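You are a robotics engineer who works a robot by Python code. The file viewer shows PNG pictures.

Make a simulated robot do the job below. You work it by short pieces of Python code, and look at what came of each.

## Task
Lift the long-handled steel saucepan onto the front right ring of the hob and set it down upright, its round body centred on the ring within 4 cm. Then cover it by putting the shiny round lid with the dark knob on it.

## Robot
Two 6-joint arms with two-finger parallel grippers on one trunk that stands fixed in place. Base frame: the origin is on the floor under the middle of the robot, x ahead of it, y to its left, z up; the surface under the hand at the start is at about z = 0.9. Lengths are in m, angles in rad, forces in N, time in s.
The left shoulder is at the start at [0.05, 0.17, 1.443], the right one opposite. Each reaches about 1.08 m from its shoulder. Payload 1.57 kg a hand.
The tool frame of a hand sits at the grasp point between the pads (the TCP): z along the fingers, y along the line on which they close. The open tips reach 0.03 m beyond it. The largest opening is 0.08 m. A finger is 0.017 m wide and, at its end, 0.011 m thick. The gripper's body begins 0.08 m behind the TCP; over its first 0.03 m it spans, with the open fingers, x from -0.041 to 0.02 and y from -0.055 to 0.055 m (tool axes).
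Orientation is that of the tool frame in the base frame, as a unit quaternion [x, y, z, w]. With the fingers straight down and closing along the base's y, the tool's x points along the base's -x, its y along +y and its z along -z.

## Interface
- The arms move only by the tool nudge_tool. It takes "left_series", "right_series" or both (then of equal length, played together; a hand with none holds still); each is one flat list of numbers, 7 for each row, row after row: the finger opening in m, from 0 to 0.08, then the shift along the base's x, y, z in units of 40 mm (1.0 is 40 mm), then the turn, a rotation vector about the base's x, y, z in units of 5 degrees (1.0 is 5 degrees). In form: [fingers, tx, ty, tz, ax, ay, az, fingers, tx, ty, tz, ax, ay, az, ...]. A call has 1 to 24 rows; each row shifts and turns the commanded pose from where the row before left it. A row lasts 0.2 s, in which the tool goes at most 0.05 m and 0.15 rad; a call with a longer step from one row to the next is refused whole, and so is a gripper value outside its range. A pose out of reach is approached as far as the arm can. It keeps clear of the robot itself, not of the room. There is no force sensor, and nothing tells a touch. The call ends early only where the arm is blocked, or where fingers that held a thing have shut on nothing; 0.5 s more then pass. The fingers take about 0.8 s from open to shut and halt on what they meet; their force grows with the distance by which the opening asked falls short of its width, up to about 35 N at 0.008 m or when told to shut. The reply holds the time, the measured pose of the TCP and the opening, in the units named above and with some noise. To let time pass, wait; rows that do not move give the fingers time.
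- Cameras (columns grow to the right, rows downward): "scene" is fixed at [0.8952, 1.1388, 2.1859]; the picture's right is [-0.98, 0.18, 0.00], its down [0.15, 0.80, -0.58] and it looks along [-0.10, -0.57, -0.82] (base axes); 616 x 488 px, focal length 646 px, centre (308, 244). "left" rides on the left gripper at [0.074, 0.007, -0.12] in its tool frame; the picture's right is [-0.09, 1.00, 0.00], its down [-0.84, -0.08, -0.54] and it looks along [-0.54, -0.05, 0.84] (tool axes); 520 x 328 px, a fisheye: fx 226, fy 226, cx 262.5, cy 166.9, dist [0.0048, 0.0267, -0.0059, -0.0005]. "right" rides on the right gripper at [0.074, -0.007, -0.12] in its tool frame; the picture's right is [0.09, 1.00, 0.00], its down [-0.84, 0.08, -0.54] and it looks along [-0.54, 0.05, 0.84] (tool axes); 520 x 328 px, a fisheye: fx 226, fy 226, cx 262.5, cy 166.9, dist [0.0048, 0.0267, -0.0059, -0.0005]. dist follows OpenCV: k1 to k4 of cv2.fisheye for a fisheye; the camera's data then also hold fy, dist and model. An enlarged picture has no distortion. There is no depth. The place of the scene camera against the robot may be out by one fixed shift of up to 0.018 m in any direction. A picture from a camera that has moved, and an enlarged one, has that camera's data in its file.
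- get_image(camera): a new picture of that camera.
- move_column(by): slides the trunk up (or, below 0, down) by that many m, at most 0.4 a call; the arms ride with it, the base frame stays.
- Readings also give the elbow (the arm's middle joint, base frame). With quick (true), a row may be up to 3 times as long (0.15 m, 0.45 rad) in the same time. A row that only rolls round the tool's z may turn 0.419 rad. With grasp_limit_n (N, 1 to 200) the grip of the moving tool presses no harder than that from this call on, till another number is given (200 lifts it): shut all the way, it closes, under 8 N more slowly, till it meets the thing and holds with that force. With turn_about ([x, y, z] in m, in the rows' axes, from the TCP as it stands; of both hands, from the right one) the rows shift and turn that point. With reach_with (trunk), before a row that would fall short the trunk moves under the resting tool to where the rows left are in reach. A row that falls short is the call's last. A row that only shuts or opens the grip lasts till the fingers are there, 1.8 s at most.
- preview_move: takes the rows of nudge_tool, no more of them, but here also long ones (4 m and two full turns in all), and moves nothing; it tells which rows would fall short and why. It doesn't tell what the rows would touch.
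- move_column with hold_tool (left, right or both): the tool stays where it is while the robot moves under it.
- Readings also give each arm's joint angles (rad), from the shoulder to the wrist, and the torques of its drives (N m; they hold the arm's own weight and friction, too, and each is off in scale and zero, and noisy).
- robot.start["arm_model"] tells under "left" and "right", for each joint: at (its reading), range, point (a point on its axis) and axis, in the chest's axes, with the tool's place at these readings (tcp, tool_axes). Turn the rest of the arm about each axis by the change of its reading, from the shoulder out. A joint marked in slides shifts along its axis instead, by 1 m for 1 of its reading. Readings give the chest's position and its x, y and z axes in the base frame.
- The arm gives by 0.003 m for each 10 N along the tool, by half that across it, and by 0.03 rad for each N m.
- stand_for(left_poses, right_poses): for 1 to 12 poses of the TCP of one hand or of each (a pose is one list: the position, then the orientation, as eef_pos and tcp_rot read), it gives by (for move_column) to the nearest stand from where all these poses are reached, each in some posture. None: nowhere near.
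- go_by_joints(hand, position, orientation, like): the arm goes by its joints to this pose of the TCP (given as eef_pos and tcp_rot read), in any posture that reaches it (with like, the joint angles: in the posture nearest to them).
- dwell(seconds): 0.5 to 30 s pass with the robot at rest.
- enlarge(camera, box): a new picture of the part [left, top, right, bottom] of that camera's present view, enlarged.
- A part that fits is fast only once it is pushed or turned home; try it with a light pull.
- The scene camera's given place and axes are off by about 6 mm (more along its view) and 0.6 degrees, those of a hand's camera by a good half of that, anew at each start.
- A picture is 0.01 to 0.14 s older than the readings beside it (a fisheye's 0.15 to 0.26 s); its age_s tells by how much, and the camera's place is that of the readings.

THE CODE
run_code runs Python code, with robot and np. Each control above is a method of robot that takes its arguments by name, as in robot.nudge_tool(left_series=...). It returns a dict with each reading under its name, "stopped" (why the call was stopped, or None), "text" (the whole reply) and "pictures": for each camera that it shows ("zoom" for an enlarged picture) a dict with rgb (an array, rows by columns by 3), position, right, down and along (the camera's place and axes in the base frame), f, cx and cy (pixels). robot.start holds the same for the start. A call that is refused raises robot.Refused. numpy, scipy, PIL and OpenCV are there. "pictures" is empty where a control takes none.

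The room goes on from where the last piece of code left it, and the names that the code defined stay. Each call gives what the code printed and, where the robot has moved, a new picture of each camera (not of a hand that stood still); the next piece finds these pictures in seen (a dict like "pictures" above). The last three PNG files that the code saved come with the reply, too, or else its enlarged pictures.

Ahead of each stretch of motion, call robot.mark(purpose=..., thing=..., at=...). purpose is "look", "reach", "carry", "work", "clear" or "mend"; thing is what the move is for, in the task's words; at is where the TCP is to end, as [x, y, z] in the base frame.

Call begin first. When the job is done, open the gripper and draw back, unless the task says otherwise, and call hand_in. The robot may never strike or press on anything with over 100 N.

Request:
begin()

```text
The code runs in /workdir/runs/start0.
time_s: 0.0
left_eef_pos: [0.6642, 0.4224, 1.2199]
left_tcp_rot: [-0.001, 1.0, 0.0, 0.0]
left_grip_width: 0.0799
left_joint angles: [0.389, 0.0, 0.131, 0.131, 0.0, -1.571, -0.389]
left_joint torques: [-0.05, 0.09, -0.17, -0.43, 0.0, 0.0, 0.0]
left_elbow: [0.5663, 0.3853, 1.443]
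right_eef_pos: [0.683, -0.1616, 1.2202]
right_tcp_rot: [0.001, 1.0, -0.001, -0.001]
right_grip_width: 0.0801
right_joint angles: [-0.014, 0.0, 0.101, 0.131, 0.0, -1.571, 0.014]
right_joint torques: [0.04, -0.02, -0.09, -0.16, 0.01, 0.0, -0.01]
right_elbow: [0.58, -0.1653, 1.441]
trunk travel left (down, up): [-0.948, 0.022]
chest position: [0.0028, 0.0012, 1.4421]
chest axes: [[1.0, 0.0, -0.0014], [0.0, 1.0, -0.0004], [0.0014, 0.0004, 1.0]]
at 0 s; pictures: scene, right, left
```

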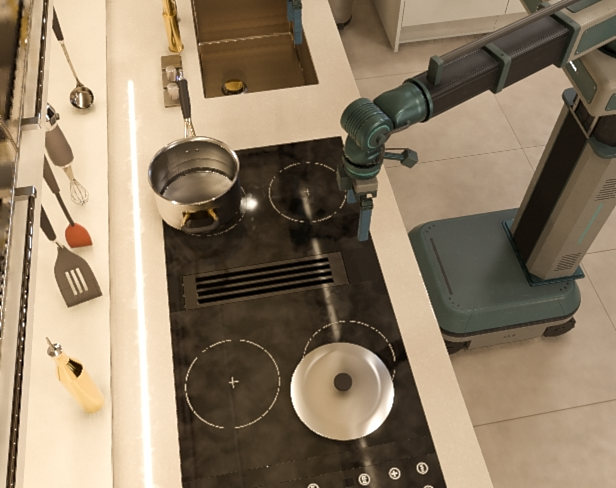

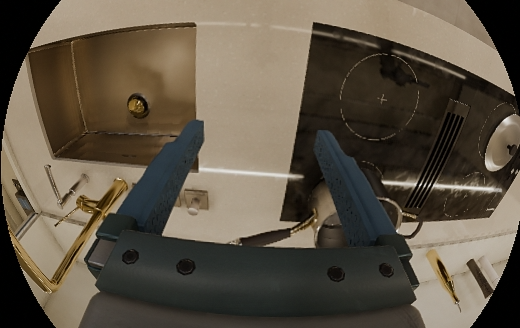

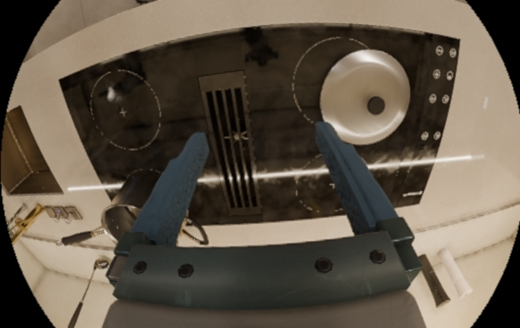

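```python
import numpy as np, cv2
from PIL import Image
np.set_printoptions(precision=4, suppress=True, linewidth=160)
s=robot.start
for k,v in s.items():
    if k not in('pictures','text'): print(k,v)
for k,p in s['pictures'].items():
    print(k,{a:b for a,b in p.items() if a!='rgb'})
z1=robot.enlarge(camera='scene',box=[130,60,290,250])
z2=robot.enlarge(camera='scene',box=[270,305,420,455])
z3=robot.enlarge(camera='scene',box=[240,125,380,245])
for z in (z1,z2,z3):
    p=z['pictures']['zoom']; print({a:b for a,b in p.items() if a!='rgb'},p['rgb'].shape)
```

```text
stopped None
time_s 0.0
left_eef_pos [0.6642, 0.4224, 1.2199]
left_tcp_rot [-0.001, 1.0, 0.0, 0.0]
left_grip_width 0.0799
left_joint angles [0.389, 0.0, 0.131, 0.131, 0.0, -1.571, -0.389]
left_joint torques [-0.05, 0.09, -0.17, -0.43, 0.0, 0.0, 0.0]
left_elbow [0.5663, 0.3853, 1.443]
right_eef_pos [0.683, -0.1616, 1.2202]
right_tcp_rot [0.001, 1.0, -0.001, -0.001]
right_grip_width 0.0801
right_joint angles [-0.014, 0.0, 0.101, 0.131, 0.0, -1.571, 0.014]
right_joint torques [0.04, -0.02, -0.09, -0.16, 0.01, 0.0, -0.01]
right_elbow [0.58, -0.1653, 1.441]
trunk travel left (down, up) [-0.948, 0.022]
chest position [0.0028, 0.0012, 1.4421]
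chest axes [[1.0, 0.0, -0.0014], [0.0, 1.0, -0.0004], [0.0014, 0.0004, 1.0]]
arm_model {'left': {'at': [0.38991, 0.0, 0.13125, 0.13125, -0.00052, -1.5701, -0.38938], 'range': [[-1.8675, 1.8675], [0.0, 0.0], [0.0, 0.24435], [0.0, 0.24435], [-2.86234, 2.86234], [-2.00713, 2.00713], [-3.00197, 3.00197]], 'point': [[0.0481, 0.1695, -0.1091], [0.0479, 0.1694, 0.0009], [0.4283, 0.3257, 0.0015], [0.5681, 0.3832, 0.0017], [0.5681, 0.3832, 0.0017], [0.6606, 0.4212, 0.0018], [0.6608, 0.4213, -0.0632]], 'axis': [[-0.0014, -0.0004, 1.0], [0.0, 0.0, 0.0], [0.9249, 0.3801, 0.0015], [0.9249, 0.3801, 0.0015], [-0.9249, -0.3801, -0.0015], [0.3801, -0.9249, -0.0004], [-0.002, -0.0012, 1.0]], 'slides': [False, False, True, True, False, False, False], 'tcp': [0.6611, 0.4215, -0.2182], 'tool_axes': [[-1.0, -0.0005, -0.002], [-0.0005, 1.0, 0.0012], [0.002, 0.0012, -1.0]]}, 'right': {'at': [-0.01379, 0.00017, 0.10053, 0.13073, 0.0, -1.57045, 0.01379], 'range': [[-1.8675, 1.8675], [0.0, 0.0], [0.0, 0.24435], [0.0, 0.24435], [-2.86234, 2.86234], [-2.00713, 2.00713], [-3.00197, 3.00197]], 'point': [[0.0481, -0.1705, -0.1093], [0.0479, -0.1706, 0.0007], [0.4285, -0.1653, 0.0013], [0.5791, -0.1633, 0.0015], [0.5791, -0.1633, 0.0015], [0.6791, -0.1619, 0.0016], [0.6793, -0.1619, -0.0634]], 'axis': [[0.0014, 0.0004, -1.0], [0.0, 0.0, 0.0], [0.9999, 0.0138, 0.0015], [0.9999, 0.0138, 0.0015], [0.9999, 0.0138, 0.0015], [0.0138, -0.9999, -0.0003], [0.0018, 0.0003, -1.0]], 'slides': [False, False, True, True, False, False, False], 'tcp': [0.6795, -0.1618, -0.2184], 'tool_axes': [[-1.0, 0.0, -0.0018], [0.0, 1.0, 0.0003], [0.0018, 0.0003, -1.0]]}}
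scene {'position': array([0.8952, 1.1388, 2.1859]), 'right': array([-0.9839,  0.1785,  0.    ]), 'down': array([ 0.1458,  0.8034, -0.5774]), 'along': array([-0.1031, -0.5681, -0.8165]), 'f': 646.1, 'cx': 308.0, 'cy': 244.0, 'age_s': 0.035}
right {'position': array([ 0.6101, -0.1681,  1.3412]), 'right': array([-0.0927,  0.9956, -0.0003]), 'down': array([0.8367, 0.0781, 0.5421]), 'along': array([ 0.5397,  0.05  , -0.8404]), 'f': 226.0, 'cx': 262.5, 'cy': 166.9, 'fy': 226.0, 'dist': array([ 0.0048,  0.0267, -0.0059, -0.0005]), 'model': 'fisheye', 'age_s': 0.226}
left {'position': array([0.5912, 0.4294, 1.3397]), 'right': array([0.0919, 0.9958, 0.0008]), 'down': array([ 0.837 , -0.0777,  0.5416]), 'along': array([ 0.5393, -0.0491, -0.8406]), 'f': 226.0, 'cx': 262.5, 'cy': 166.9, 'fy': 226.0, 'dist': array([ 0.0048,  0.0267, -0.0059, -0.0005]), 'model': 'fisheye', 'age_s': 0.199}
{'position': array([0.8952, 1.1388, 2.1859]), 'right': array([-0.9839,  0.1785,  0.    ]), 'down': array([ 0.1458,  0.8034, -0.5774]), 'along': array([-0.1031, -0.5681, -0.8165]), 'f': 1659.4, 'cx': 559.7, 'cy': 472.6, 'age_s': 0.035} (488, 616, 3)
{'position': array([0.8952, 1.1388, 2.1859]), 'right': array([-0.9839,  0.1785,  0.    ]), 'down': array([ 0.1458,  0.8034, -0.5774]), 'along': array([-0.1031, -0.5681, -0.8165]), 'f': 2101.9, 'cx': 187.6, 'cy': -198.5, 'age_s': 0.035} (488, 616, 3)
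{'position': array([0.8952, 1.1388, 2.1859]), 'right': array([-0.9839,  0.1785,  0.    ]), 'down': array([ 0.1458,  0.8034, -0.5774]), 'along': array([-0.1031, -0.5681, -0.8165]), 'f': 2627.3, 'cx': 299.9, 'cy': 483.9, 'age_s': 0.035} (488, 616, 3)
at 0 s; pictures: 002_zoom.png, 003_zoom.png, 004_zoom.png
```

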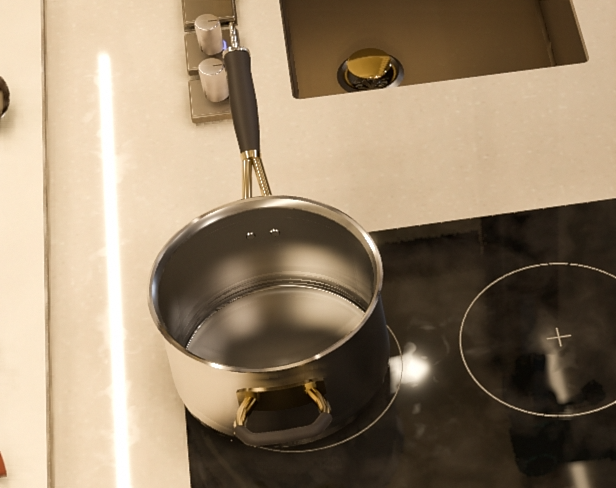

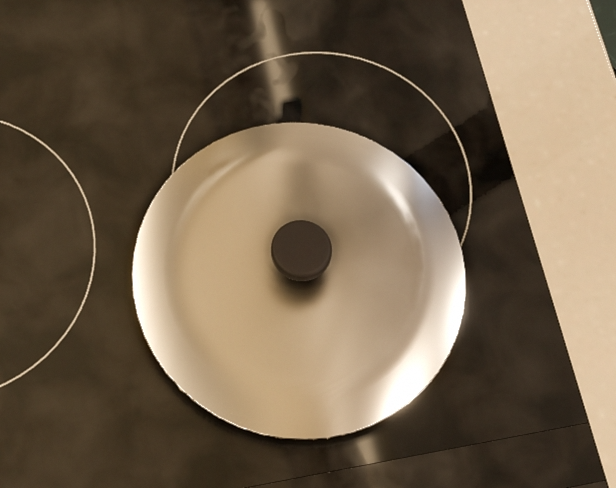

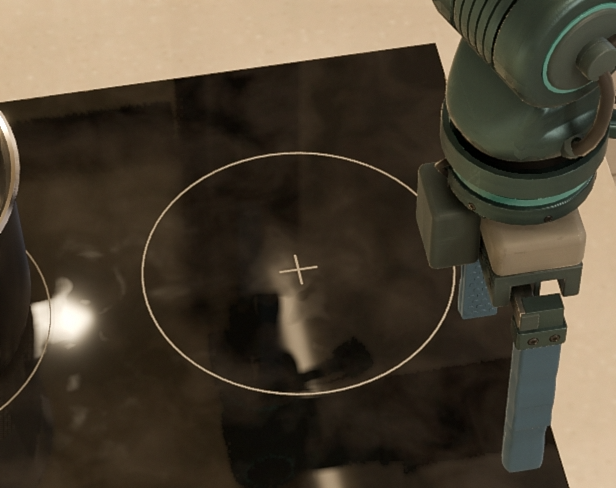

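```python
def ray(p,u,v):
    x=(u-p['cx'])/p['f']; y=(v-p['cy'])/p.get('fy',p['f'])
    if p.get('model')=='fisheye':
        td=np.hypot(x,y); th=td; k=p['dist']
        for _ in range(20):
            f=th*(1+k[0]*th**2+k[1]*th**4+k[2]*th**6+k[3]*th**8)-td
            th-=f/(1+3*k[0]*th**2+5*k[1]*th**4+7*k[2]*th**6+9*k[3]*th**8)
        d=np.array([x/td*np.sin(th),y/td*np.sin(th),np.cos(th)])
    else: d=np.array([x,y,1.]); d/=np.linalg.norm(d)
    w=d[0]*p['right']+d[1]*p['down']+d[2]*p['along']
    return np.array(p['position']),w/np.linalg.norm(w)
def onz(p,u,v,z):
    o,d=ray(p,u,v); return o+d*(z-o[2])/d[2]
def proj(p,X):
    X=np.atleast_2d(X)-p['position']
    x,y,z=X@p['right'],X@p['down'],X@p['along']
    if p.get('model')=='fisheye':
        r=np.hypot(x,y); th=np.arctan2(r,z); k=p['dist']
        td=th*(1+k[0]*th**2+k[1]*th**4+k[2]*th**6+k[3]*th**8)
        return np.c_[p['cx']+p['f']*td*x/r,p['cy']+p['fy']*td*y/r]
    return np.c_[p['cx']+p['f']*x/z,p['cy']+p['f']*y/z]
def tri(*obs):
    A=np.zeros((3,3));b=np.zeros(3);R=[ray(*o) for o in obs]
    for o,d in R:
        M=np.eye(3)-np.outer(d,d);A+=M;b+=M@o
    X=np.linalg.solve(A,b)
    return X,[float(np.linalg.norm(np.cross(X-o,d)).round(4)) for o,d in R]
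def zoom(cam,box):
    return robot.enlarge(camera=cam,box=box)['pictures']['zoom']
Zpan,Zlid,Zring=[z['pictures']['zoom'] for z in (z1,z2,z3)]
P0=s['pictures']
Rh=zoom('right',[215,175,345,275]); Rring=zoom('right',[300,15,450,150]); Llid=zoom('left',[290,30,430,155])
for p in (Rh,Rring,Llid): print({a:b for a,b in p.items() if a!='rgb'},p['rgb'].shape)
```

```text
{'position': array([ 0.6101, -0.1681,  1.3412]), 'right': array([-0.0927,  0.9956, -0.0003]), 'down': array([0.8367, 0.0781, 0.5421]), 'along': array([ 0.5397,  0.05  , -0.8404]), 'f': 806.9, 'cx': 186.0, 'cy': 26.7, 'age_s': 0.226} (520, 520, 3)
{'position': array([ 0.6101, -0.1681,  1.3412]), 'right': array([-0.0927,  0.9956, -0.0003]), 'down': array([0.8367, 0.0781, 0.5421]), 'along': array([ 0.5397,  0.05  , -0.8404]), 'f': 451.3, 'cx': -75.8, 'cy': 518.1, 'age_s': 0.226} (520, 520, 3)
{'position': array([0.5912, 0.4294, 1.3397]), 'right': array([0.0919, 0.9958, 0.0008]), 'down': array([ 0.837 , -0.0777,  0.5416]), 'along': array([ 0.5393, -0.0491, -0.8406]), 'f': 557.2, 'cx': -68.3, 'cy': 515.0, 'age_s': 0.199} (520, 520, 3)
at 0 s; pictures: 005_zoom.png, 006_zoom.png, 007_zoom.png
```

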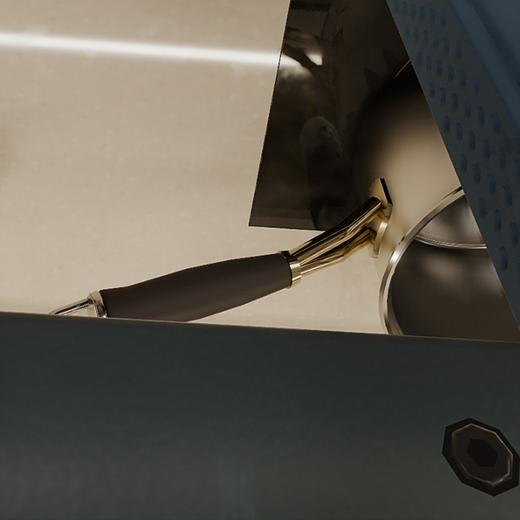

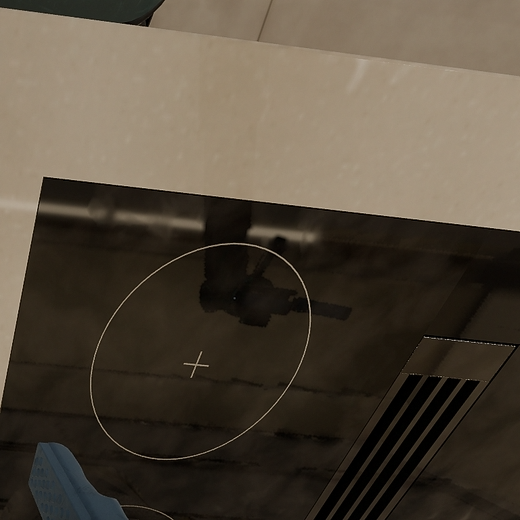

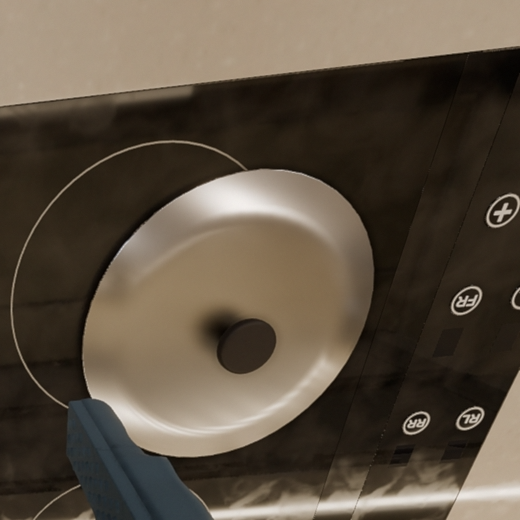

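```python
Lpan=zoom('left',[45,160,215,270]); Lring=zoom('left',[55,55,185,160]); Sh=zoom('scene',[135,55,240,160])
```

```text
at 0 s; pictures: 008_zoom.png, 009_zoom.png, 010_zoom.png
```

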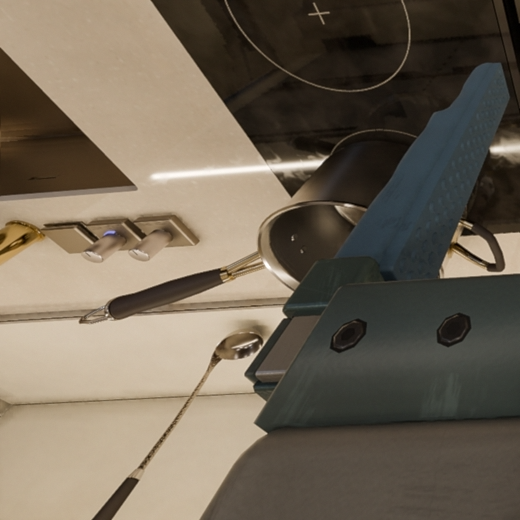

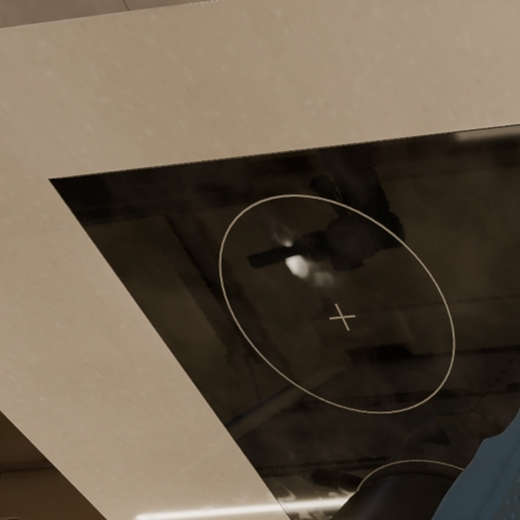

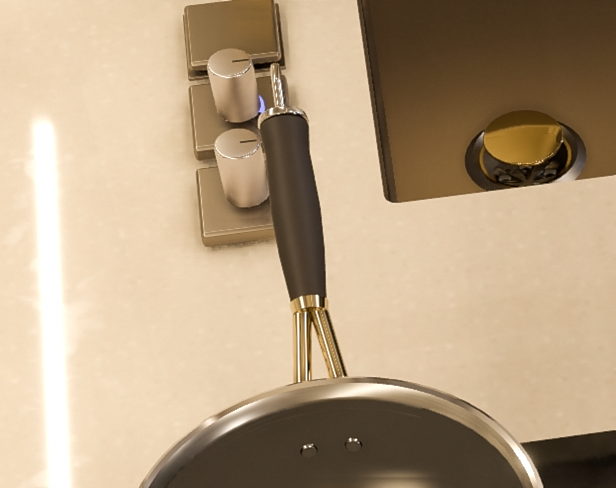

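```python
pts={'cross':[(Zring,298,269),(Rring,196,364.5),(Lring,342,317)],
'corner':[(Zring,436,43.5),(Rring,44,177),(Lring,49,179)],
'collar':[(Sh,309,303),(Rh,291,269),(Lpan,224,275)],
'hend':[(Sh,283,120),(Rh,97,307),(Lpan,109,310)],
'knob':[(Zlid,301.5,248),(Llid,248,347)]}
for k,o in pts.items():
    print(k,tri(*o))
    if len(o)==3: print('    hands',tri(*o[1:]),' s+r',tri(o[0],o[1]),' s+l',tri(o[0],o[2]))
for z in (0.9,0.91,0.92):
    print(z,[onz(*o,z) for o in pts['cross']])
```

```text
cross (array([0.6987, 0.0949, 0.9059]), [0.011, 0.0043, 0.008])
    hands (array([0.6958, 0.0999, 0.9003]), [0.0001, 0.0001])  s+r (array([0.6997, 0.0912, 0.9125]), [0.0065, 0.0065])  s+l (array([0.7016, 0.0791, 0.8866]), [0.0086, 0.0086])
corner (array([ 0.573 , -0.0814,  0.9068]), [0.011, 0.004, 0.0086])
    hands (array([ 0.5694, -0.0778,  0.8991]), [0.0007, 0.0007])  s+r (array([ 0.5756, -0.0826,  0.9183]), [0.0052, 0.0052])  s+l (array([ 0.5646, -0.1529,  0.8394]), [0.0049, 0.0049])
collar (array([ 0.9726, -0.0808,  1.0317]), [0.0128, 0.0077, 0.0065])
    hands (array([ 0.9663, -0.0751,  1.03  ]), [0.001, 0.001])  s+r (array([ 0.9733, -0.08  ,  1.0364]), [0.0099, 0.0099])  s+l (array([ 0.983 , -0.1045,  1.017 ]), [0.0054, 0.0054])
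hend (array([ 0.9737, -0.1891,  1.0678]), [0.0123, 0.0098, 0.004])
    hands (array([ 0.9647, -0.1818,  1.068 ]), [0.0014, 0.0014])  s+r (array([ 0.9753, -0.1879,  1.0695]), [0.0109, 0.0109])  s+l (array([ 0.9834, -0.2141,  1.057 ]), [0.0025, 0.0025])
knob (array([0.726 , 0.6335, 0.9559]), [0.0055, 0.0055])
0.9 [array([0.7041, 0.0791, 0.9   ]), array([0.6958, 0.1001, 0.9   ]), array([0.6959, 0.0997, 0.9   ])]
0.91 [array([0.7056, 0.0874, 0.91  ]), array([0.6939, 0.094 , 0.91  ]), array([0.6935, 0.1072, 0.91  ])]
0.92 [array([0.7071, 0.0956, 0.92  ]), array([0.6919, 0.0879, 0.92  ]), array([0.6912, 0.1147, 0.92  ])]
at 0 s; pictures: none, as the robot has not moved
```

```python
Sv=zoom('scene',[170,235,360,330]); Lv=zoom('left',[170,60,290,220]); Shh=zoom('scene',[150,170,252,251])
```

```text
at 0 s; pictures: 011_zoom.png, 012_zoom.png, 013_zoom.png
```

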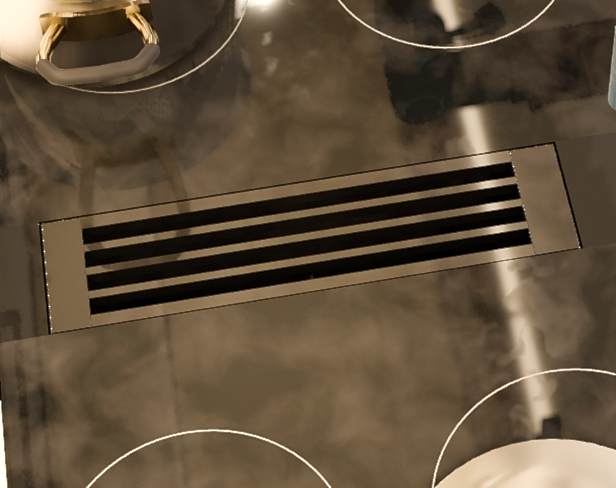

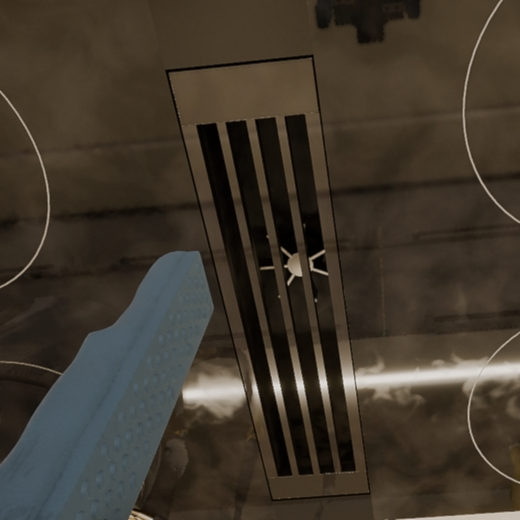

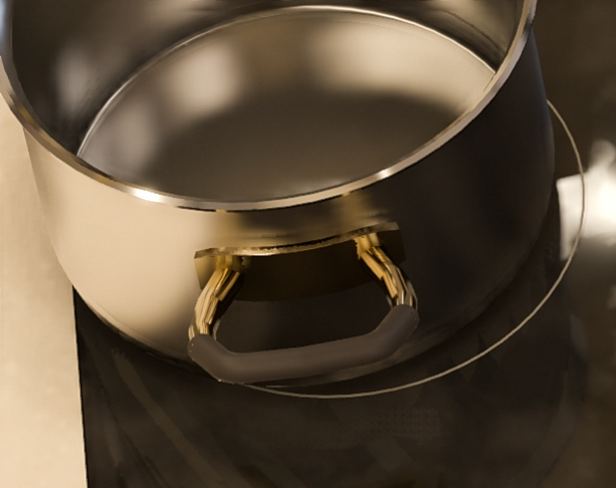

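```python
Lhh=zoom('left',[165,200,225,255]); Rhh=zoom('right',[370,185,435,250]); Rrim=zoom('right',[295,175,365,255])
```

```text
at 0 s; pictures: 014_zoom.png, 015_zoom.png, 016_zoom.png
```

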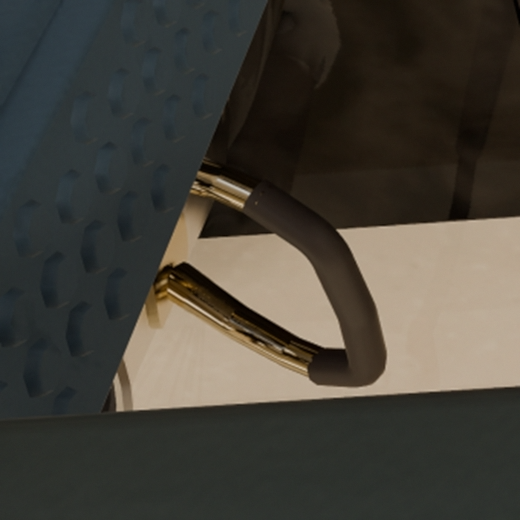

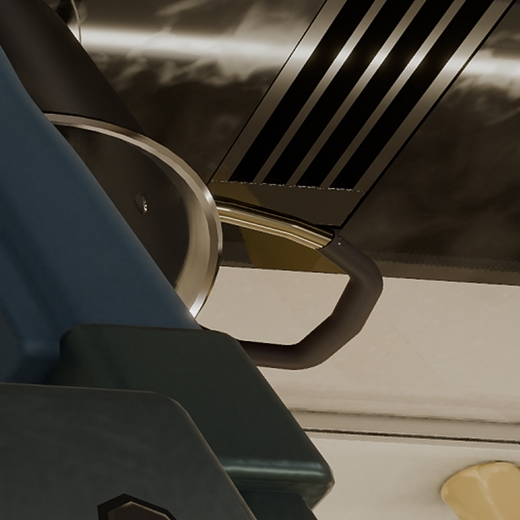

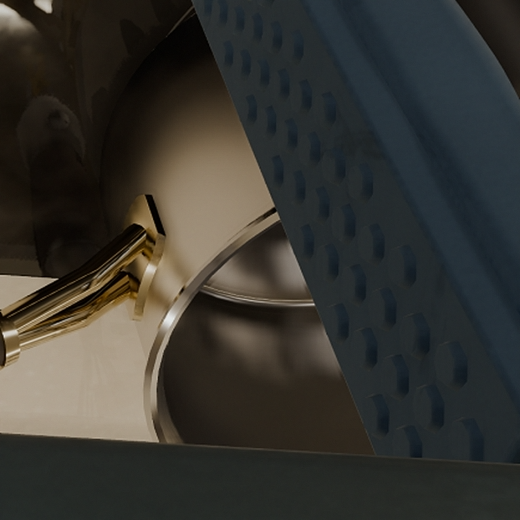

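```python
Lrim=zoom('left',[85,160,175,255]); Sg=zoom('scene',[300,80,460,250]); Sc=zoom('scene',[170,320,450,488])
```

```text
at 0 s; pictures: 017_zoom.png, 018_zoom.png, 019_zoom.png
```

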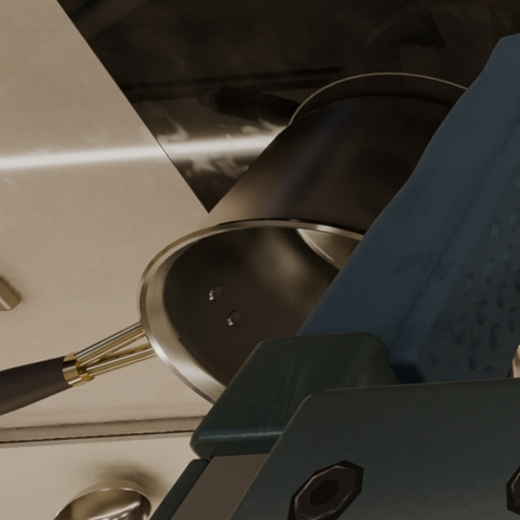

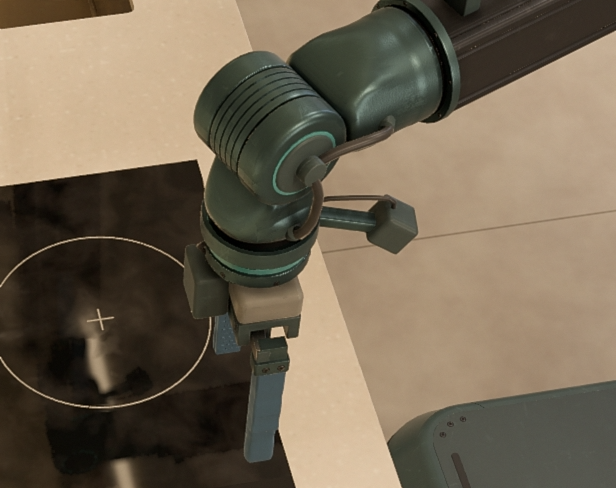

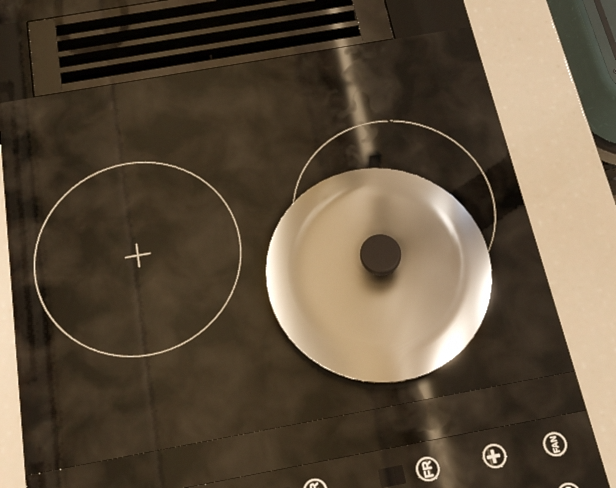

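```python
from scipy.optimize import least_squares
from scipy.spatial.transform import Rotation as Rot, Slerp
def adj(p,c):
    q=dict(p);R=Rot.from_rotvec(c[3:]).as_matrix()
    q['position']=p['position']+c[:3]
    for k in('right','down','along'): q[k]=R@p[k]
    return q
obs={ # name: (on hob?, [(cam,pic,u,v)])
'cross':(1,[('s',Zring,298,269),('r',Rring,196,364.5),('l',Lring,342,317)]),
'corner':(1,[('s',Zring,436,43.5),('r',Rring,44,177),('l',Lring,49,179)]),
'rcorner':(1,[('r',Rh,249,225),('l',Lrim,209,213)]),
'v1':(1,[('s',Sv,555,143),('l',Lv,166,70),('r',Rring,425,337)]),
'v2':(1,[('s',Sv,581,248),('l',Lv,313,56),('r',Rring,516,345)]),
'v3':(1,[('s',Sv,40,223),('l',Lv,272,500)]),
'v4':(1,[('s',Sv,50,334),('l',Lv,370,494)]),
'FR':(1,[('s',Sc,427.5,469),('l',Llid,466,300)]),
'plus':(1,[('s',Sc,494.5,456),('l',Llid,503,211)]),
'collar':(0,[('s',Sh,309,304),('r',Rh,291,269),('l',Lrim,72,370)]),
'hend':(0,[('s',Sh,283,122),('r',Rh,97,307),('l',Lpan,109,310)]),
'riv1':(0,[('s',Sh,353,444),('l',Lrim,215,294)]),
'riv2':(0,[('s',Sh,309,451),('l',Lrim,234,318)]),
'hh1':(0,[('s',Shh,404,313),('l',Lhh,254,199),('r',Rhh,331,243)]),
'hh2':(0,[('s',Shh,201,343),('l',Lhh,312,366)]),
'knob':(0,[('s',Zlid,301.5,248),('l',Llid,248,347)])}
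names=list(obs)
X0=np.array([tri(*[o[1:] for o in obs[n][1]])[0] for n in names])
def res(v):
    C={'s':v[:6],'r':v[6:12],'l':v[12:18]};zh=v[18];X=v[19:].reshape(-1,3);r=[]
    for n,x in zip(names,X):
        for c,p,u,w in obs[n][1]:
            o,d=ray(adj(p,C[c]),u,w); r+=list(np.cross(x-o,d)/(0.0007 if obs[n][0] else 0.0012))
        if obs[n][0]: r.append((x[2]-zh)/0.0005)
    r+=list(C['s'][:3]/0.012)+list(C['s'][3:]/0.008)
    for c in 'rl': r+=list(C[c][:3]/0.0025)+list(C[c][3:]/0.005)
    return np.array(r)
sol=least_squares(res,np.r_[np.zeros(18),0.9,X0.ravel()]);v=sol.x
C={'s':v[:6],'r':v[6:12],'l':v[12:18]};print(C,v[18],sol.cost)
PT=dict(zip(names,v[19:].reshape(-1,3)))
for n in names: print(n,PT[n])
rim=[('s',Zpan,[(150,293),(383,273),(275,196),(255,372),(200,216),(345,217),(180,352),(350,337)]),
('l',Lrim,[(138,300),(280,219),(200,231),(165,365),(210,401),(360,231)]),
('r',Rrim,[(144,390),(172,300),(225,241),(273,209)]),('r',Rhh,[(222,240),(150,135),(60,113),(200,310)])]
def rr(w):
    return [np.linalg.norm(onz(adj(p,C[c]),a,b,w[2])[:2]-w[:2])-w[3] for c,p,L in rim for a,b in L]
f=least_squares(rr,[0.97,0.09,1.03,0.1]);print('rim',f.x,f.fun);RIM=f.x
lid=[('s',Zlid,[(133,278),(466,285),(298,122.5),(300,439),(175,172),(461,247)]),('l',Llid,[(83,355),(374,270),(275,169),(180,457),(246,170)])]
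def rl(w):
    return [np.linalg.norm(onz(adj(p,C[c]),a,b,w[2])[:2]-w[:2])-w[3] for c,p,L in lid for a,b in L]
f=least_squares(rl,[0.72,0.64,0.91,0.1]);print('lid',f.x,f.fun);LID=f.x
print('knob dia',np.linalg.norm(onz(adj(Zlid,C['s']),271,250,PT['knob'][2])-onz(adj(Zlid,C['s']),332,250,PT['knob'][2])))
```

```text
{'s': array([-0.0281, -0.0809, -0.066 ,  0.0062,  0.0009, -0.0143]), 'r': array([ 0.0131,  0.0184, -0.0069,  0.0383,  0.0748, -0.0205]), 'l': array([-0.0119, -0.0148,  0.0098, -0.0069, -0.0179, -0.0058])} 0.9484877346541936 1440.8884611764283
cross [0.6786 0.105  0.9472]
corner [ 0.5616 -0.0533  0.9485]
rcorner [ 0.9489 -0.0713  0.9493]
v1 [0.6404 0.2893 0.9487]
v2 [0.6415 0.374  0.9488]
v3 [0.9879 0.2869 0.9491]
v4 [0.9885 0.3719 0.9491]
FR [0.7062 0.7705 0.9479]
plus [0.6514 0.7707 0.9479]
collar [ 0.9256 -0.0647  1.056 ]
hend [ 0.922  -0.1596  1.092 ]
riv1 [0.9168 0.0079 1.0317]
riv2 [0.9384 0.0078 1.0314]
hh1 [0.899  0.2302 1.0413]
hh2 [0.9644 0.2367 1.054 ]
knob [0.7085 0.6033 0.9928]
rim [0.9327 0.0771 1.0531 0.1004] [-0.0065  0.0039 -0.0063  0.0046 -0.0081 -0.0045  0.0016  0.0052 -0.005  -0.009  -0.012   0.0065  0.0115 -0.0045 -0.0034  0.0045  0.0072  0.0072  0.001
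  0.0057  0.0055 -0.0051]
lid [0.7091 0.6033 0.9563 0.0969] [ 0.0001  0.0001  0.0003  0.0003  0.0002  0.0001 -0.0011 -0.0008  0.      0.0003  0.0005]
knob dia 0.03472921859522618
at 0 s; pictures: none, as the robot has not moved
```

```python
obs.pop('rcorner')
names=list(obs)
X0=np.array([tri(*[o[1:] for o in obs[n][1]])[0] for n in names])
sol=least_squares(res,np.r_[np.zeros(18),0.9,X0.ravel()],loss='soft_l1');v=sol.x
C={'s':v[:6],'r':v[6:12],'l':v[12:18]};print(C,v[18],sol.cost)
PT=dict(zip(names,v[19:].reshape(-1,3)))
for n in names: print(n,PT[n],tri(*[(adj(p,C[c]),a,b) for c,p,a,b in obs[n][1]])[1])
f=least_squares(rr,[0.97,0.09,1.03,0.1]);print('rim',f.x,f.fun);RIM=f.x
f=least_squares(rl,[0.72,0.64,0.91,0.1]);print('lid',f.x,f.fun);LID=f.x
print('knob dia',np.linalg.norm(onz(adj(Zlid,C['s']),271,250,PT['knob'][2])-onz(adj(Zlid,C['s']),332,250,PT['knob'][2])))
```

```text
{'s': array([-0.0089,  0.0043, -0.0183, -0.0009, -0.002 , -0.0043]), 'r': array([ 0.0004, -0.0003, -0.0005, -0.0025,  0.0003,  0.0002]), 'l': array([-0.0001,  0.0002,  0.001 , -0.0013, -0.0003, -0.0008])} 0.8998101675661698 12.138378606990681
cross [0.6959 0.0979 0.8999] [0.0002, 0.0001, 0.0003]
corner [ 0.5691 -0.0793  0.8997] [0.0004, 0.0002, 0.0006]
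v1 [0.6514 0.2959 0.9001] [0.0006, 0.0006, 0.0007]
v2 [0.6516 0.3878 0.8995] [0.0004, 0.0005, 0.0005]
v3 [1.0282 0.2961 0.8997] [0.0002, 0.0002]
v4 [1.0283 0.3886 0.8998] [0.0, 0.0]
FR [0.7196 0.8219 0.8998] [0.0002, 0.0002]
plus [0.6599 0.822  0.8999] [0.0001, 0.0001]
collar [ 0.9669 -0.0764  1.0297] [0.0005, 0.0005, 0.0009]
hend [ 0.9669 -0.1831  1.0663] [0.0022, 0.0021, 0.0032]
riv1 [ 0.9556 -0.0118  0.9854] [0.0005, 0.0005]
riv2 [ 0.9793 -0.0119  0.9847] [0.0004, 0.0004]
hh1 [0.9289 0.2437 1.0155] [0.0001, 0.0014, 0.0013]
hh2 [1.0046 0.2402 1.0115] [0.0004, 0.0004]
knob [0.7237 0.6395 0.949 ] [0.0, 0.0]
rim [0.9674 0.0867 1.0268 0.1075] [-0.003   0.0007  0.0006 -0.0002  0.0002 -0.0025  0.0002 -0.0006 -0.0006  0.0001 -0.0016  0.0012 -0.0004  0.0015  0.0013  0.0013  0.0012  0.0002  0.0004
 -0.0003 -0.0015  0.002 ]
lid [0.7237 0.6396 0.9094 0.1055] [-0.0006 -0.      0.0001  0.0003 -0.0003 -0.      0.     -0.0003 -0.0001  0.0007  0.0002]
knob dia 0.037633080807048434
at 0 s; pictures: none, as the robot has not moved
```

```python
A=lambda p,c: adj(p,C[c])
print('bar',tri((A(Shh,'s'),305,363),(A(Lhh,'l'),353,303),(A(Rhh,'r'),352,318)))
print('bar ends',tri((A(Shh,'s'),375,350),(A(Lhh,'l'),326,245),(A(Rhh,'r'),367,280)),tri((A(Shh,'s'),232,369),(A(Lhh,'l'),366,365),(A(Rhh,'r'),305,356)))
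d=np.linalg.norm(np.array([.967,.26,1.018])-Shh['position']);print('bar thick',28/Shh['f']*d, 36/Lhh['f']*((np.array([.967,.26,1.018])-Lhh['position'])@Lhh['along']))
dep=lambda p,X:(np.array(X)-p['position'])@p['along']
for nm,w in(('near collar',37),('mid',50),('neck',45),('end',48)): print(nm,w/Sh['f']*dep(Sh,[.967,-.13,1.05]))
print('side',55/Rh['f']*dep(Rh,[.967,-.13,1.05]))
print('tip',tri((A(Sh,'s'),275,64),(A(Lpan,'l'),80,322)))
def rows(n,g,d,r=(0,0,0)):
    return [x for _ in range(n) for x in [g,*(np.array(d)/n/0.04),*(np.array(r)/n/5)]]
print(robot.preview_move(right_series=rows(6,0.08,[0.1,0,-0.12]))['text'])
print(robot.preview_move(right_series=rows(6,0.08,[0.1,0,-0.12]),left_series=rows(6,0.08,[0.1,0,-0.12]))['text'])
help(robot.nudge_tool)
print([a for a in dir(robot) if not a.startswith('_')])
```

```text
bar (array([0.9653, 0.2663, 1.024 ]), [0.0012, 0.002, 0.0014])
bar ends (array([0.9417, 0.263 , 1.022 ]), [0.0011, 0.0011, 0.0021]) (array([0.9935, 0.2625, 1.0225]), [0.0007, 0.001, 0.0015])
bar thick 0.010526718874768732 0.010553324808184142
near collar 0.02021913839211377
mid 0.027323159989342934
neck 0.024590843990408638
end 0.026230233589769215
side 0.02994009486925269
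tip (array([ 0.968 , -0.2088,  1.0827]), [0.001, 0.001])
right hand would fall short: row 1, 2, 3, 4, 5, 6 (row 1: the arm can't take that pose from this posture; short by 0.025 m and 0.0 rad; no clear posture reaches the last pose from here; with reach_with the robot looks for a place from which the rows are in reach)
left hand would fall short: row 1, 2, 3, 4, 5, 6 (row 1: the arm can't take that pose from this posture; short by 0.025 m and 0.0 rad; no clear posture reaches the last pose from here; with reach_with the robot looks for a place from which the rows are in reach)
right hand would fall short: row 1, 2, 3, 4, 5, 6 (row 1: the arm can't take that pose from this posture; short by 0.025 m and 0.0 rad; no clear posture reaches the last pose from here; with reach_with the robot looks for a place from which the rows are in reach)
Help on function call in module __main__:

call(**given)

['Refused', 'start']
at 0 s; pictures: scene
```

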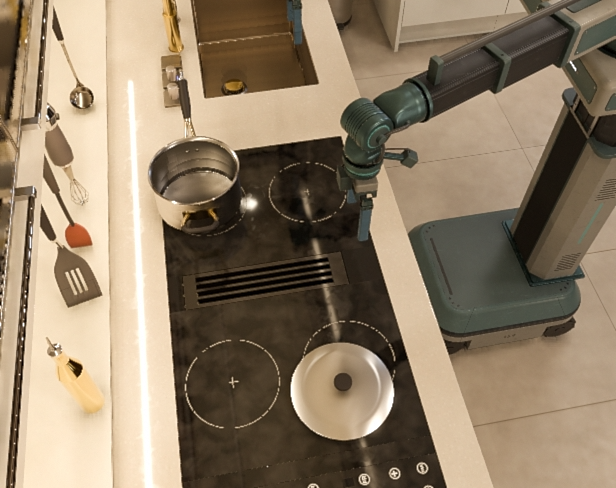

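```python
print(robot.preview_move(right_series=rows(6,0.08,[0.2,0,0])))
print(robot.preview_move(right_series=rows(10,0.08,[0.0,0,-0.02]))['text'])
print(robot.preview_move(right_series=rows(10,0.08,[0.3,0,0]))['text'])
R0=Rot.from_quat([0,1,0,0])
for t in (0,10,15,20,30):
    Rr=Rot.from_euler('y',-t,degrees=True)*R0
    print(t,Rr.as_matrix()[:,2],robot.stand_for(right_poses=[[0.967,-0.12,1.045,*Rr.as_quat()]])['text'],robot.stand_for(left_poses=[[0.967,0.265,1.022,*Rr.as_quat()]])['text'])
```

```text
{'stopped': None, 'text': 'every row is in reach', 'every row is in reach': '', 'pictures': {}}
right hand would fall short: row 2, 4, 6, 8, 10 (row 2: the arm can't take that pose from this posture; short by 0.004 m and 0.0 rad; no clear posture reaches the last pose from here; with reach_with the robot looks for a place from which the rows are in reach)
right hand would fall short: row 9, 10 (row 9: joint 2, 3 at its end (1 is at the shoulder); short by 0.029 m and 0.0 rad; no clear posture reaches the last pose from here; with reach_with the robot looks for a place from which the rows are in reach)
0 [ 0.  0. -1.] by: None by: None
10 [ 0.1736  0.     -0.9848] by: None by: None
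15 [ 0.2588  0.     -0.9659] by: None by: None
20 [ 0.342   0.     -0.9397] by: None by: None
30 [ 0.5    0.    -0.866] by: None by: None
at 0 s; pictures: scene
```

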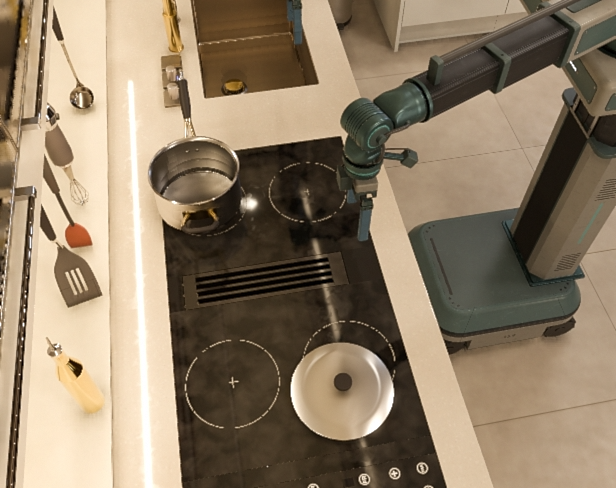

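```python
for z in (1.22,1.2,1.17,1.15,1.12,1.1,1.07,1.063,1.05,1.045,1.02,0.95,0.94):
    print(z,robot.stand_for(right_poses=[[0.8,-0.12,z,0,1,0,0]])['text'])
L=0.22
for t in (10,20,30):
    Rr=Rot.from_euler('y',-t,degrees=True)*R0
    dz=L*(1-np.cos(np.radians(t)))
    print(t,robot.stand_for(right_poses=[[0.967,-0.12,1.22+dz,*Rr.as_quat()]])['text'],robot.stand_for(right_poses=[[0.967,-0.12,1.07+dz,*Rr.as_quat()]])['text'])
def wpath(p0,Ra,w1xy,Rb,n,g0,g1=None,ease=True):
    """rows that keep the wrist's height: wrist goes straight in xy, tool slerps"""
    g1=g0 if g1 is None else g1
    w0=np.array(p0)-L*Ra.as_matrix()[:,2]; w1=np.r_[w1xy[:2],w0[2]]
    sl=Slerp([0,1],Rot.concatenate([Ra,Rb]));out=[];pp=np.array(p0);Rp=Ra
    for i in range(1,n+1):
        u=i/n; t=(u*u*(3-2*u)) if ease else u
        R=sl(t);p=w0+(w1-w0)*t+L*R.as_matrix()[:,2]
        out+=[g1,*((p-pp)/0.04),*(np.degrees((R*Rp.inv()).as_rotvec())/5)]
        pp,Rp=p,R
    return [float(x) for x in out],pp
Rr=Rot.from_euler('y',-25,degrees=True)*R0
r,pe=wpath(s['right_eef_pos'],R0,np.array([0.967,-0.12,0])-L*Rr.as_matrix()[:,2],Rr,10,0.08)
print(pe,robot.preview_move(right_series=r)['text'])
```

```text
1.22 by: None
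1.2 by: None
1.17 by: None
1.15 by: None
1.12 by: None
1.1 by: None
1.07 by: None
1.063 by: None
1.05 by: None
1.045 by: None
1.02 by: None
0.95 by: None
0.94 by: None
10 by: None by: None
20 by: None by: None
30 by: None by: None
[ 0.967  -0.12    1.2408] every row is in reach
at 0 s; pictures: scene
```

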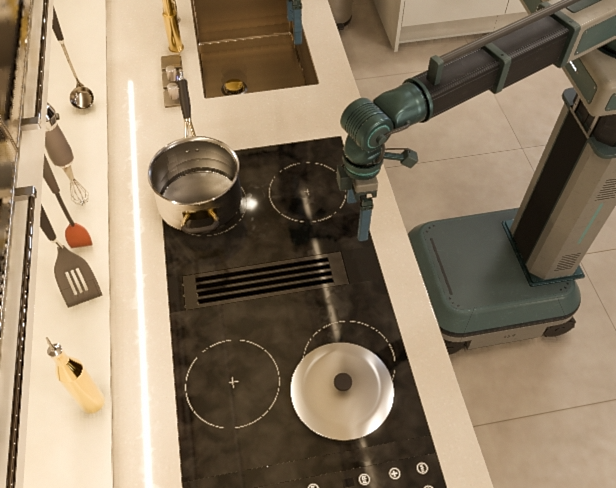

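```python
Sw=zoom('scene',[0,0,300,300]); Sk=zoom('scene',[312,357,374,407]); Lk=zoom('left',[352,82,398,128])
Sfull=A(P0['scene'],'s')
print('wall foot',onz(Sfull,108,100,0.9),onz(Sfull,113,400,0.9))
for uv in((44,20),(36,120),(38,195),(22,480),(0,120),(0,230)):
    o,d=ray(Sfull,*uv);print(uv,[o+d*(z-o[2])/d[2] for z in(1.3,1.4,1.5)])
```

```text
wall foot [ 1.1942 -0.3405  0.9   ] [1.1903 0.5726 0.9   ]
(44, 20) [array([ 1.2327, -0.1565,  1.3   ]), array([ 1.1928, -0.0067,  1.4   ]), array([1.1529, 0.1431, 1.5   ])]
(36, 120) [array([1.2324, 0.1586, 1.3   ]), array([1.1925, 0.2721, 1.4   ]), array([1.1526, 0.3856, 1.5   ])]
(38, 195) [array([1.2185, 0.3496, 1.3   ]), array([1.1802, 0.4411, 1.4   ]), array([1.1419, 0.5325, 1.5   ])]
(22, 480) [array([1.2127, 0.8419, 1.3   ]), array([1.1751, 0.8767, 1.4   ]), array([1.1374, 0.9114, 1.5   ])]
(0, 120) [array([1.2999, 0.1459, 1.3   ]), array([1.2523, 0.2609, 1.4   ]), array([1.2046, 0.3758, 1.5   ])]
(0, 230) [array([1.2769, 0.4158, 1.3   ]), array([1.2319, 0.4996, 1.4   ]), array([1.1869, 0.5835, 1.5   ])]
at 0 s; pictures: 058_zoom.png, 059_zoom.png, 060_zoom.png
```

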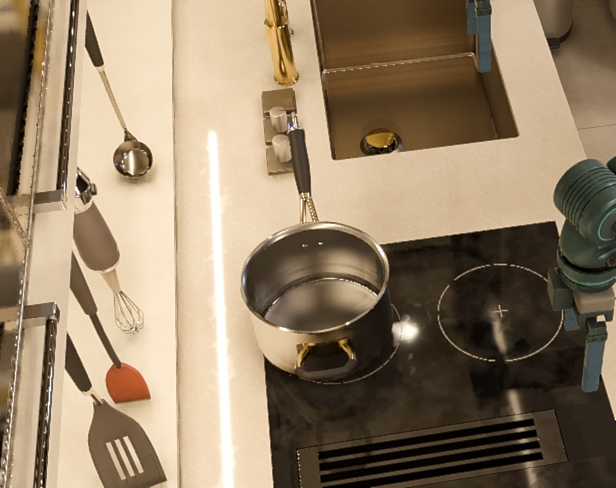

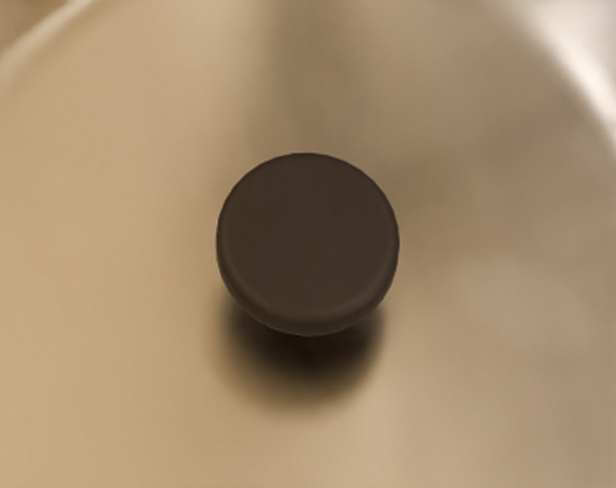

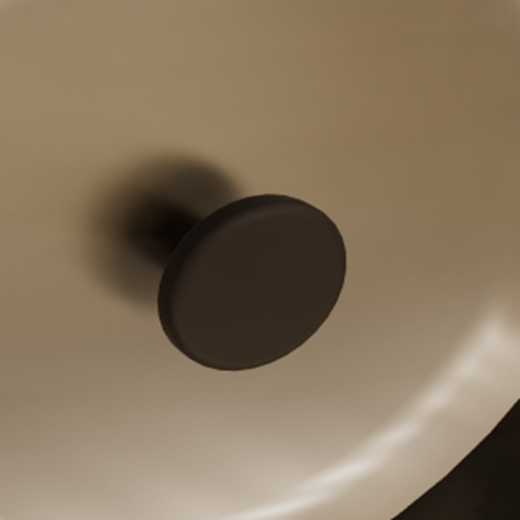

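```python
Rl=zoom('right',[470,105,520,180]); Rw=zoom('right',[0,130,200,328])
```

```text
at 0 s; pictures: 061_zoom.png, 062_zoom.png
```

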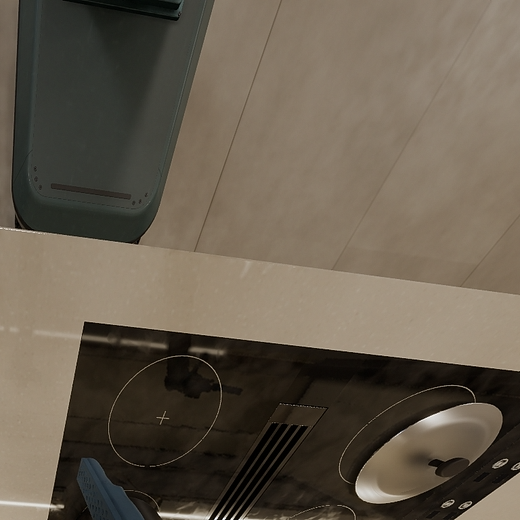

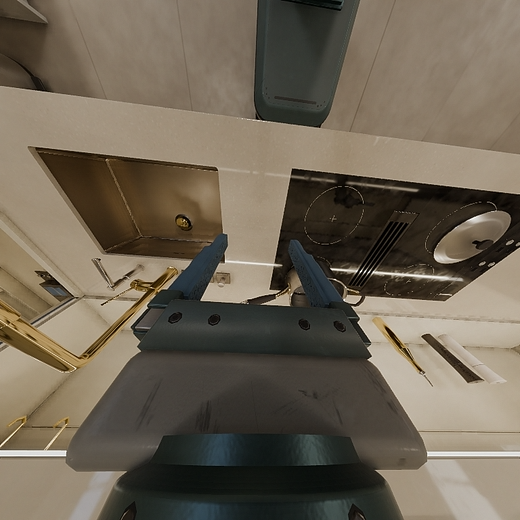

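```python
uv=proj(P0['right'],[0.7237,0.6395,0.94])[0];print(uv)
Rk=zoom('right',[int(uv[0])-14,int(uv[1])-12,min(520,int(uv[0])+8),int(uv[1])+12])
for z in(0.91,0.915,0.92,0.925,0.93,0.94,0.949):
    print(z,proj(A(Lk,'l'),[0.7237,0.6395,z])[0],proj(A(Rk,'r'),[0.7237,0.6395,z])[0])
print('tap foot',onz(A(Sw,'s'),287,78,0.9))
o,d=ray(A(Rw,'r'),70,365);print('tap top',o+d*(-0.47-o[1])/d[1])
o,d=ray(A(Rw,'r'),0,325);print('spout',o+d*(-0.47-o[1])/d[1])
def frame(f,y):
    f=np.array(f,float)/np.linalg.norm(f);y=np.array(y,float);y-=f*(y@f);y/=np.linalg.norm(y)
    return Rot.from_matrix(np.c_[np.cross(y,f),y,f])
tl=np.radians(12)
RLg=frame([np.sin(tl),0,-np.cos(tl)],[0,1,0]); PLg=np.array([0.967,0.2655,1.022])
WZ=PLg[2]+L*np.cos(tl)
h=PT['hend']-PT['collar'];h/=np.linalg.norm(h)
PRg=PT['collar']+h*0.048
fz=-(WZ-PRg[2])/L
for sg in(1,-1):
    f=np.array([0.2,sg*np.sqrt(1-fz**2-0.04),fz]);c=np.cross(h,f);c/=np.linalg.norm(c)
    for cs in(1,-1):
        Rg=frame(f,cs*c)
        r,pe=wpath(s['right_eef_pos'],Rot.from_quat(s['right_tcp_rot']),PRg-L*f,Rg,18,0.06)
        print(sg,cs,'f',f,'c',cs*c,'cam',PRg+Rg.apply([0.074,0,-0.12]),'wrist',PRg-L*f,np.degrees((Rg*R0.inv()).magnitude()),robot.preview_move(right_series=r)['text'])
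print(PRg,WZ,h)
```

```text
[510.274  148.3653]
0.91 [180.2163 238.5353] [189.599  233.8301]
0.915 [189.4806 244.142 ] [211.4202 239.974 ]
0.92 [198.9327 249.8624] [233.6459 246.2318]
0.925 [208.5784 255.6999] [256.2873 252.6067]
0.93 [218.4238 261.6583] [279.3563 259.102 ]
0.94 [238.7389 273.9529] [326.8264 272.4677]
0.949 [257.7709 285.4709] [371.1395 284.9444]
tap foot [ 0.9864 -0.5375  0.9   ]
tap top [ 0.9058 -0.47    1.264 ]
spout [ 0.786  -0.47    1.2604]
1 1 f [ 0.2     0.4461 -0.8723] c [0.9594 0.0917 0.2668] cam [ 0.9282 -0.1095  1.1803] wrist [ 0.9229 -0.22    1.2372] 85.3256193017924 every row is in reach
1 -1 f [ 0.2     0.4461 -0.8723] c [-0.9594 -0.0917 -0.2668] cam [ 0.9576 -0.2413  1.1196] wrist [ 0.9229 -0.22    1.2372] 102.07291923091853 every row is in reach
-1 1 f [ 0.2    -0.4461 -0.8723] c [0.9794 0.0656 0.191 ] cam [ 0.945  -0.0023  1.1167] wrist [ 0.9229 -0.0237  1.2372] 92.5801200922163 right hand would fall short: row 17 (row 17: joint 2, 3 at its end (1 is at the shoulder); short by 0.008 m and 0.035 rad; no clear posture reaches the last pose from here; with reach_with the robot looks for a place from which the rows are in reach)
-1 -1 f [ 0.2    -0.4461 -0.8723] c [-0.9794 -0.0656 -0.191 ] cam [ 0.9408 -0.1344  1.1833] wrist [ 0.9229 -0.0237  1.2372] 94.74074069206542 right hand would fall short: row 16, 17 (row 16: joint 2, 3 at its end (1 is at the shoulder); short by 0.005 m and 0.017 rad; no clear posture reaches the last pose from here; with reach_with the robot looks for a place from which the rows are in reach)
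[ 0.9669 -0.1218  1.0453] 1.2371924721614374 [ 0.     -0.9458  0.3249]
at 0 s; pictures: scene, 063_zoom.png
```

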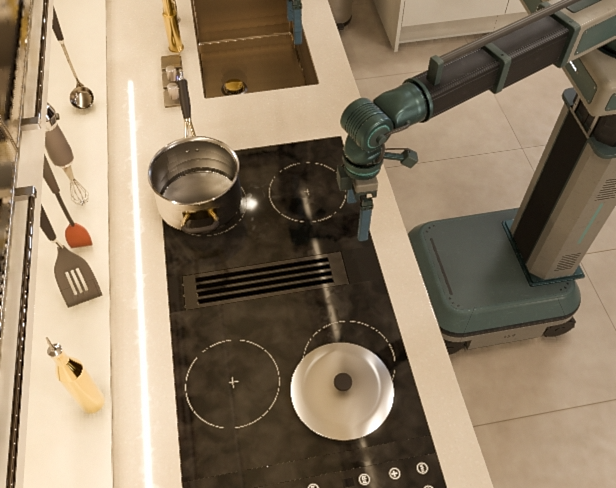

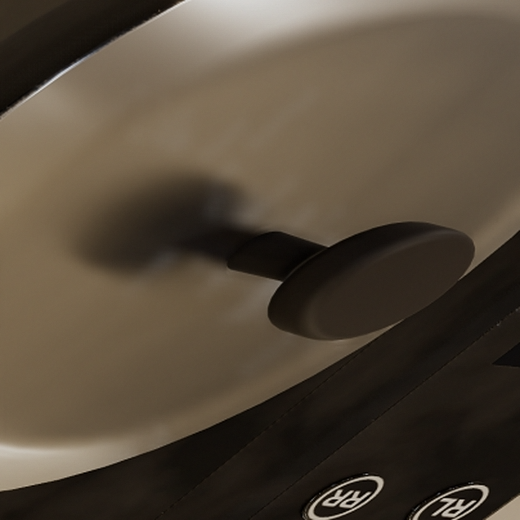

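```python
f=np.array([0.185,np.sqrt(1-fz**2-0.185**2),fz]);c=np.cross(h,f);RRg=frame(f,c)
rR,_=wpath(s['right_eef_pos'],Rot.from_quat(s['right_tcp_rot']),PRg-L*f,RRg,16,0.07)
rL,_=wpath(s['left_eef_pos'],Rot.from_quat(s['left_tcp_rot']),PLg-L*RLg.as_matrix()[:,2],RLg,16,0.042)
pv=robot.preview_move(right_series=rR,left_series=rL)['text'];print(pv)
if 'every row' in pv:
    robot.mark(purpose='reach',thing='long-handled steel saucepan',at=[float(x) for x in PRg])
    st=robot.nudge_tool(right_series=rR,left_series=rL);print(st['text'])
    print(RRg.as_quat(),RLg.as_quat(),PRg,PLg)
```

```text
right hand would fall short: row 16 (row 16: joint 2, 3 at its end (1 is at the shoulder); short by 0.005 m and 0.017 rad; no clear posture reaches the last pose from here; with reach_with the robot looks for a place from which the rows are in reach)
at 0 s; pictures: scene
```

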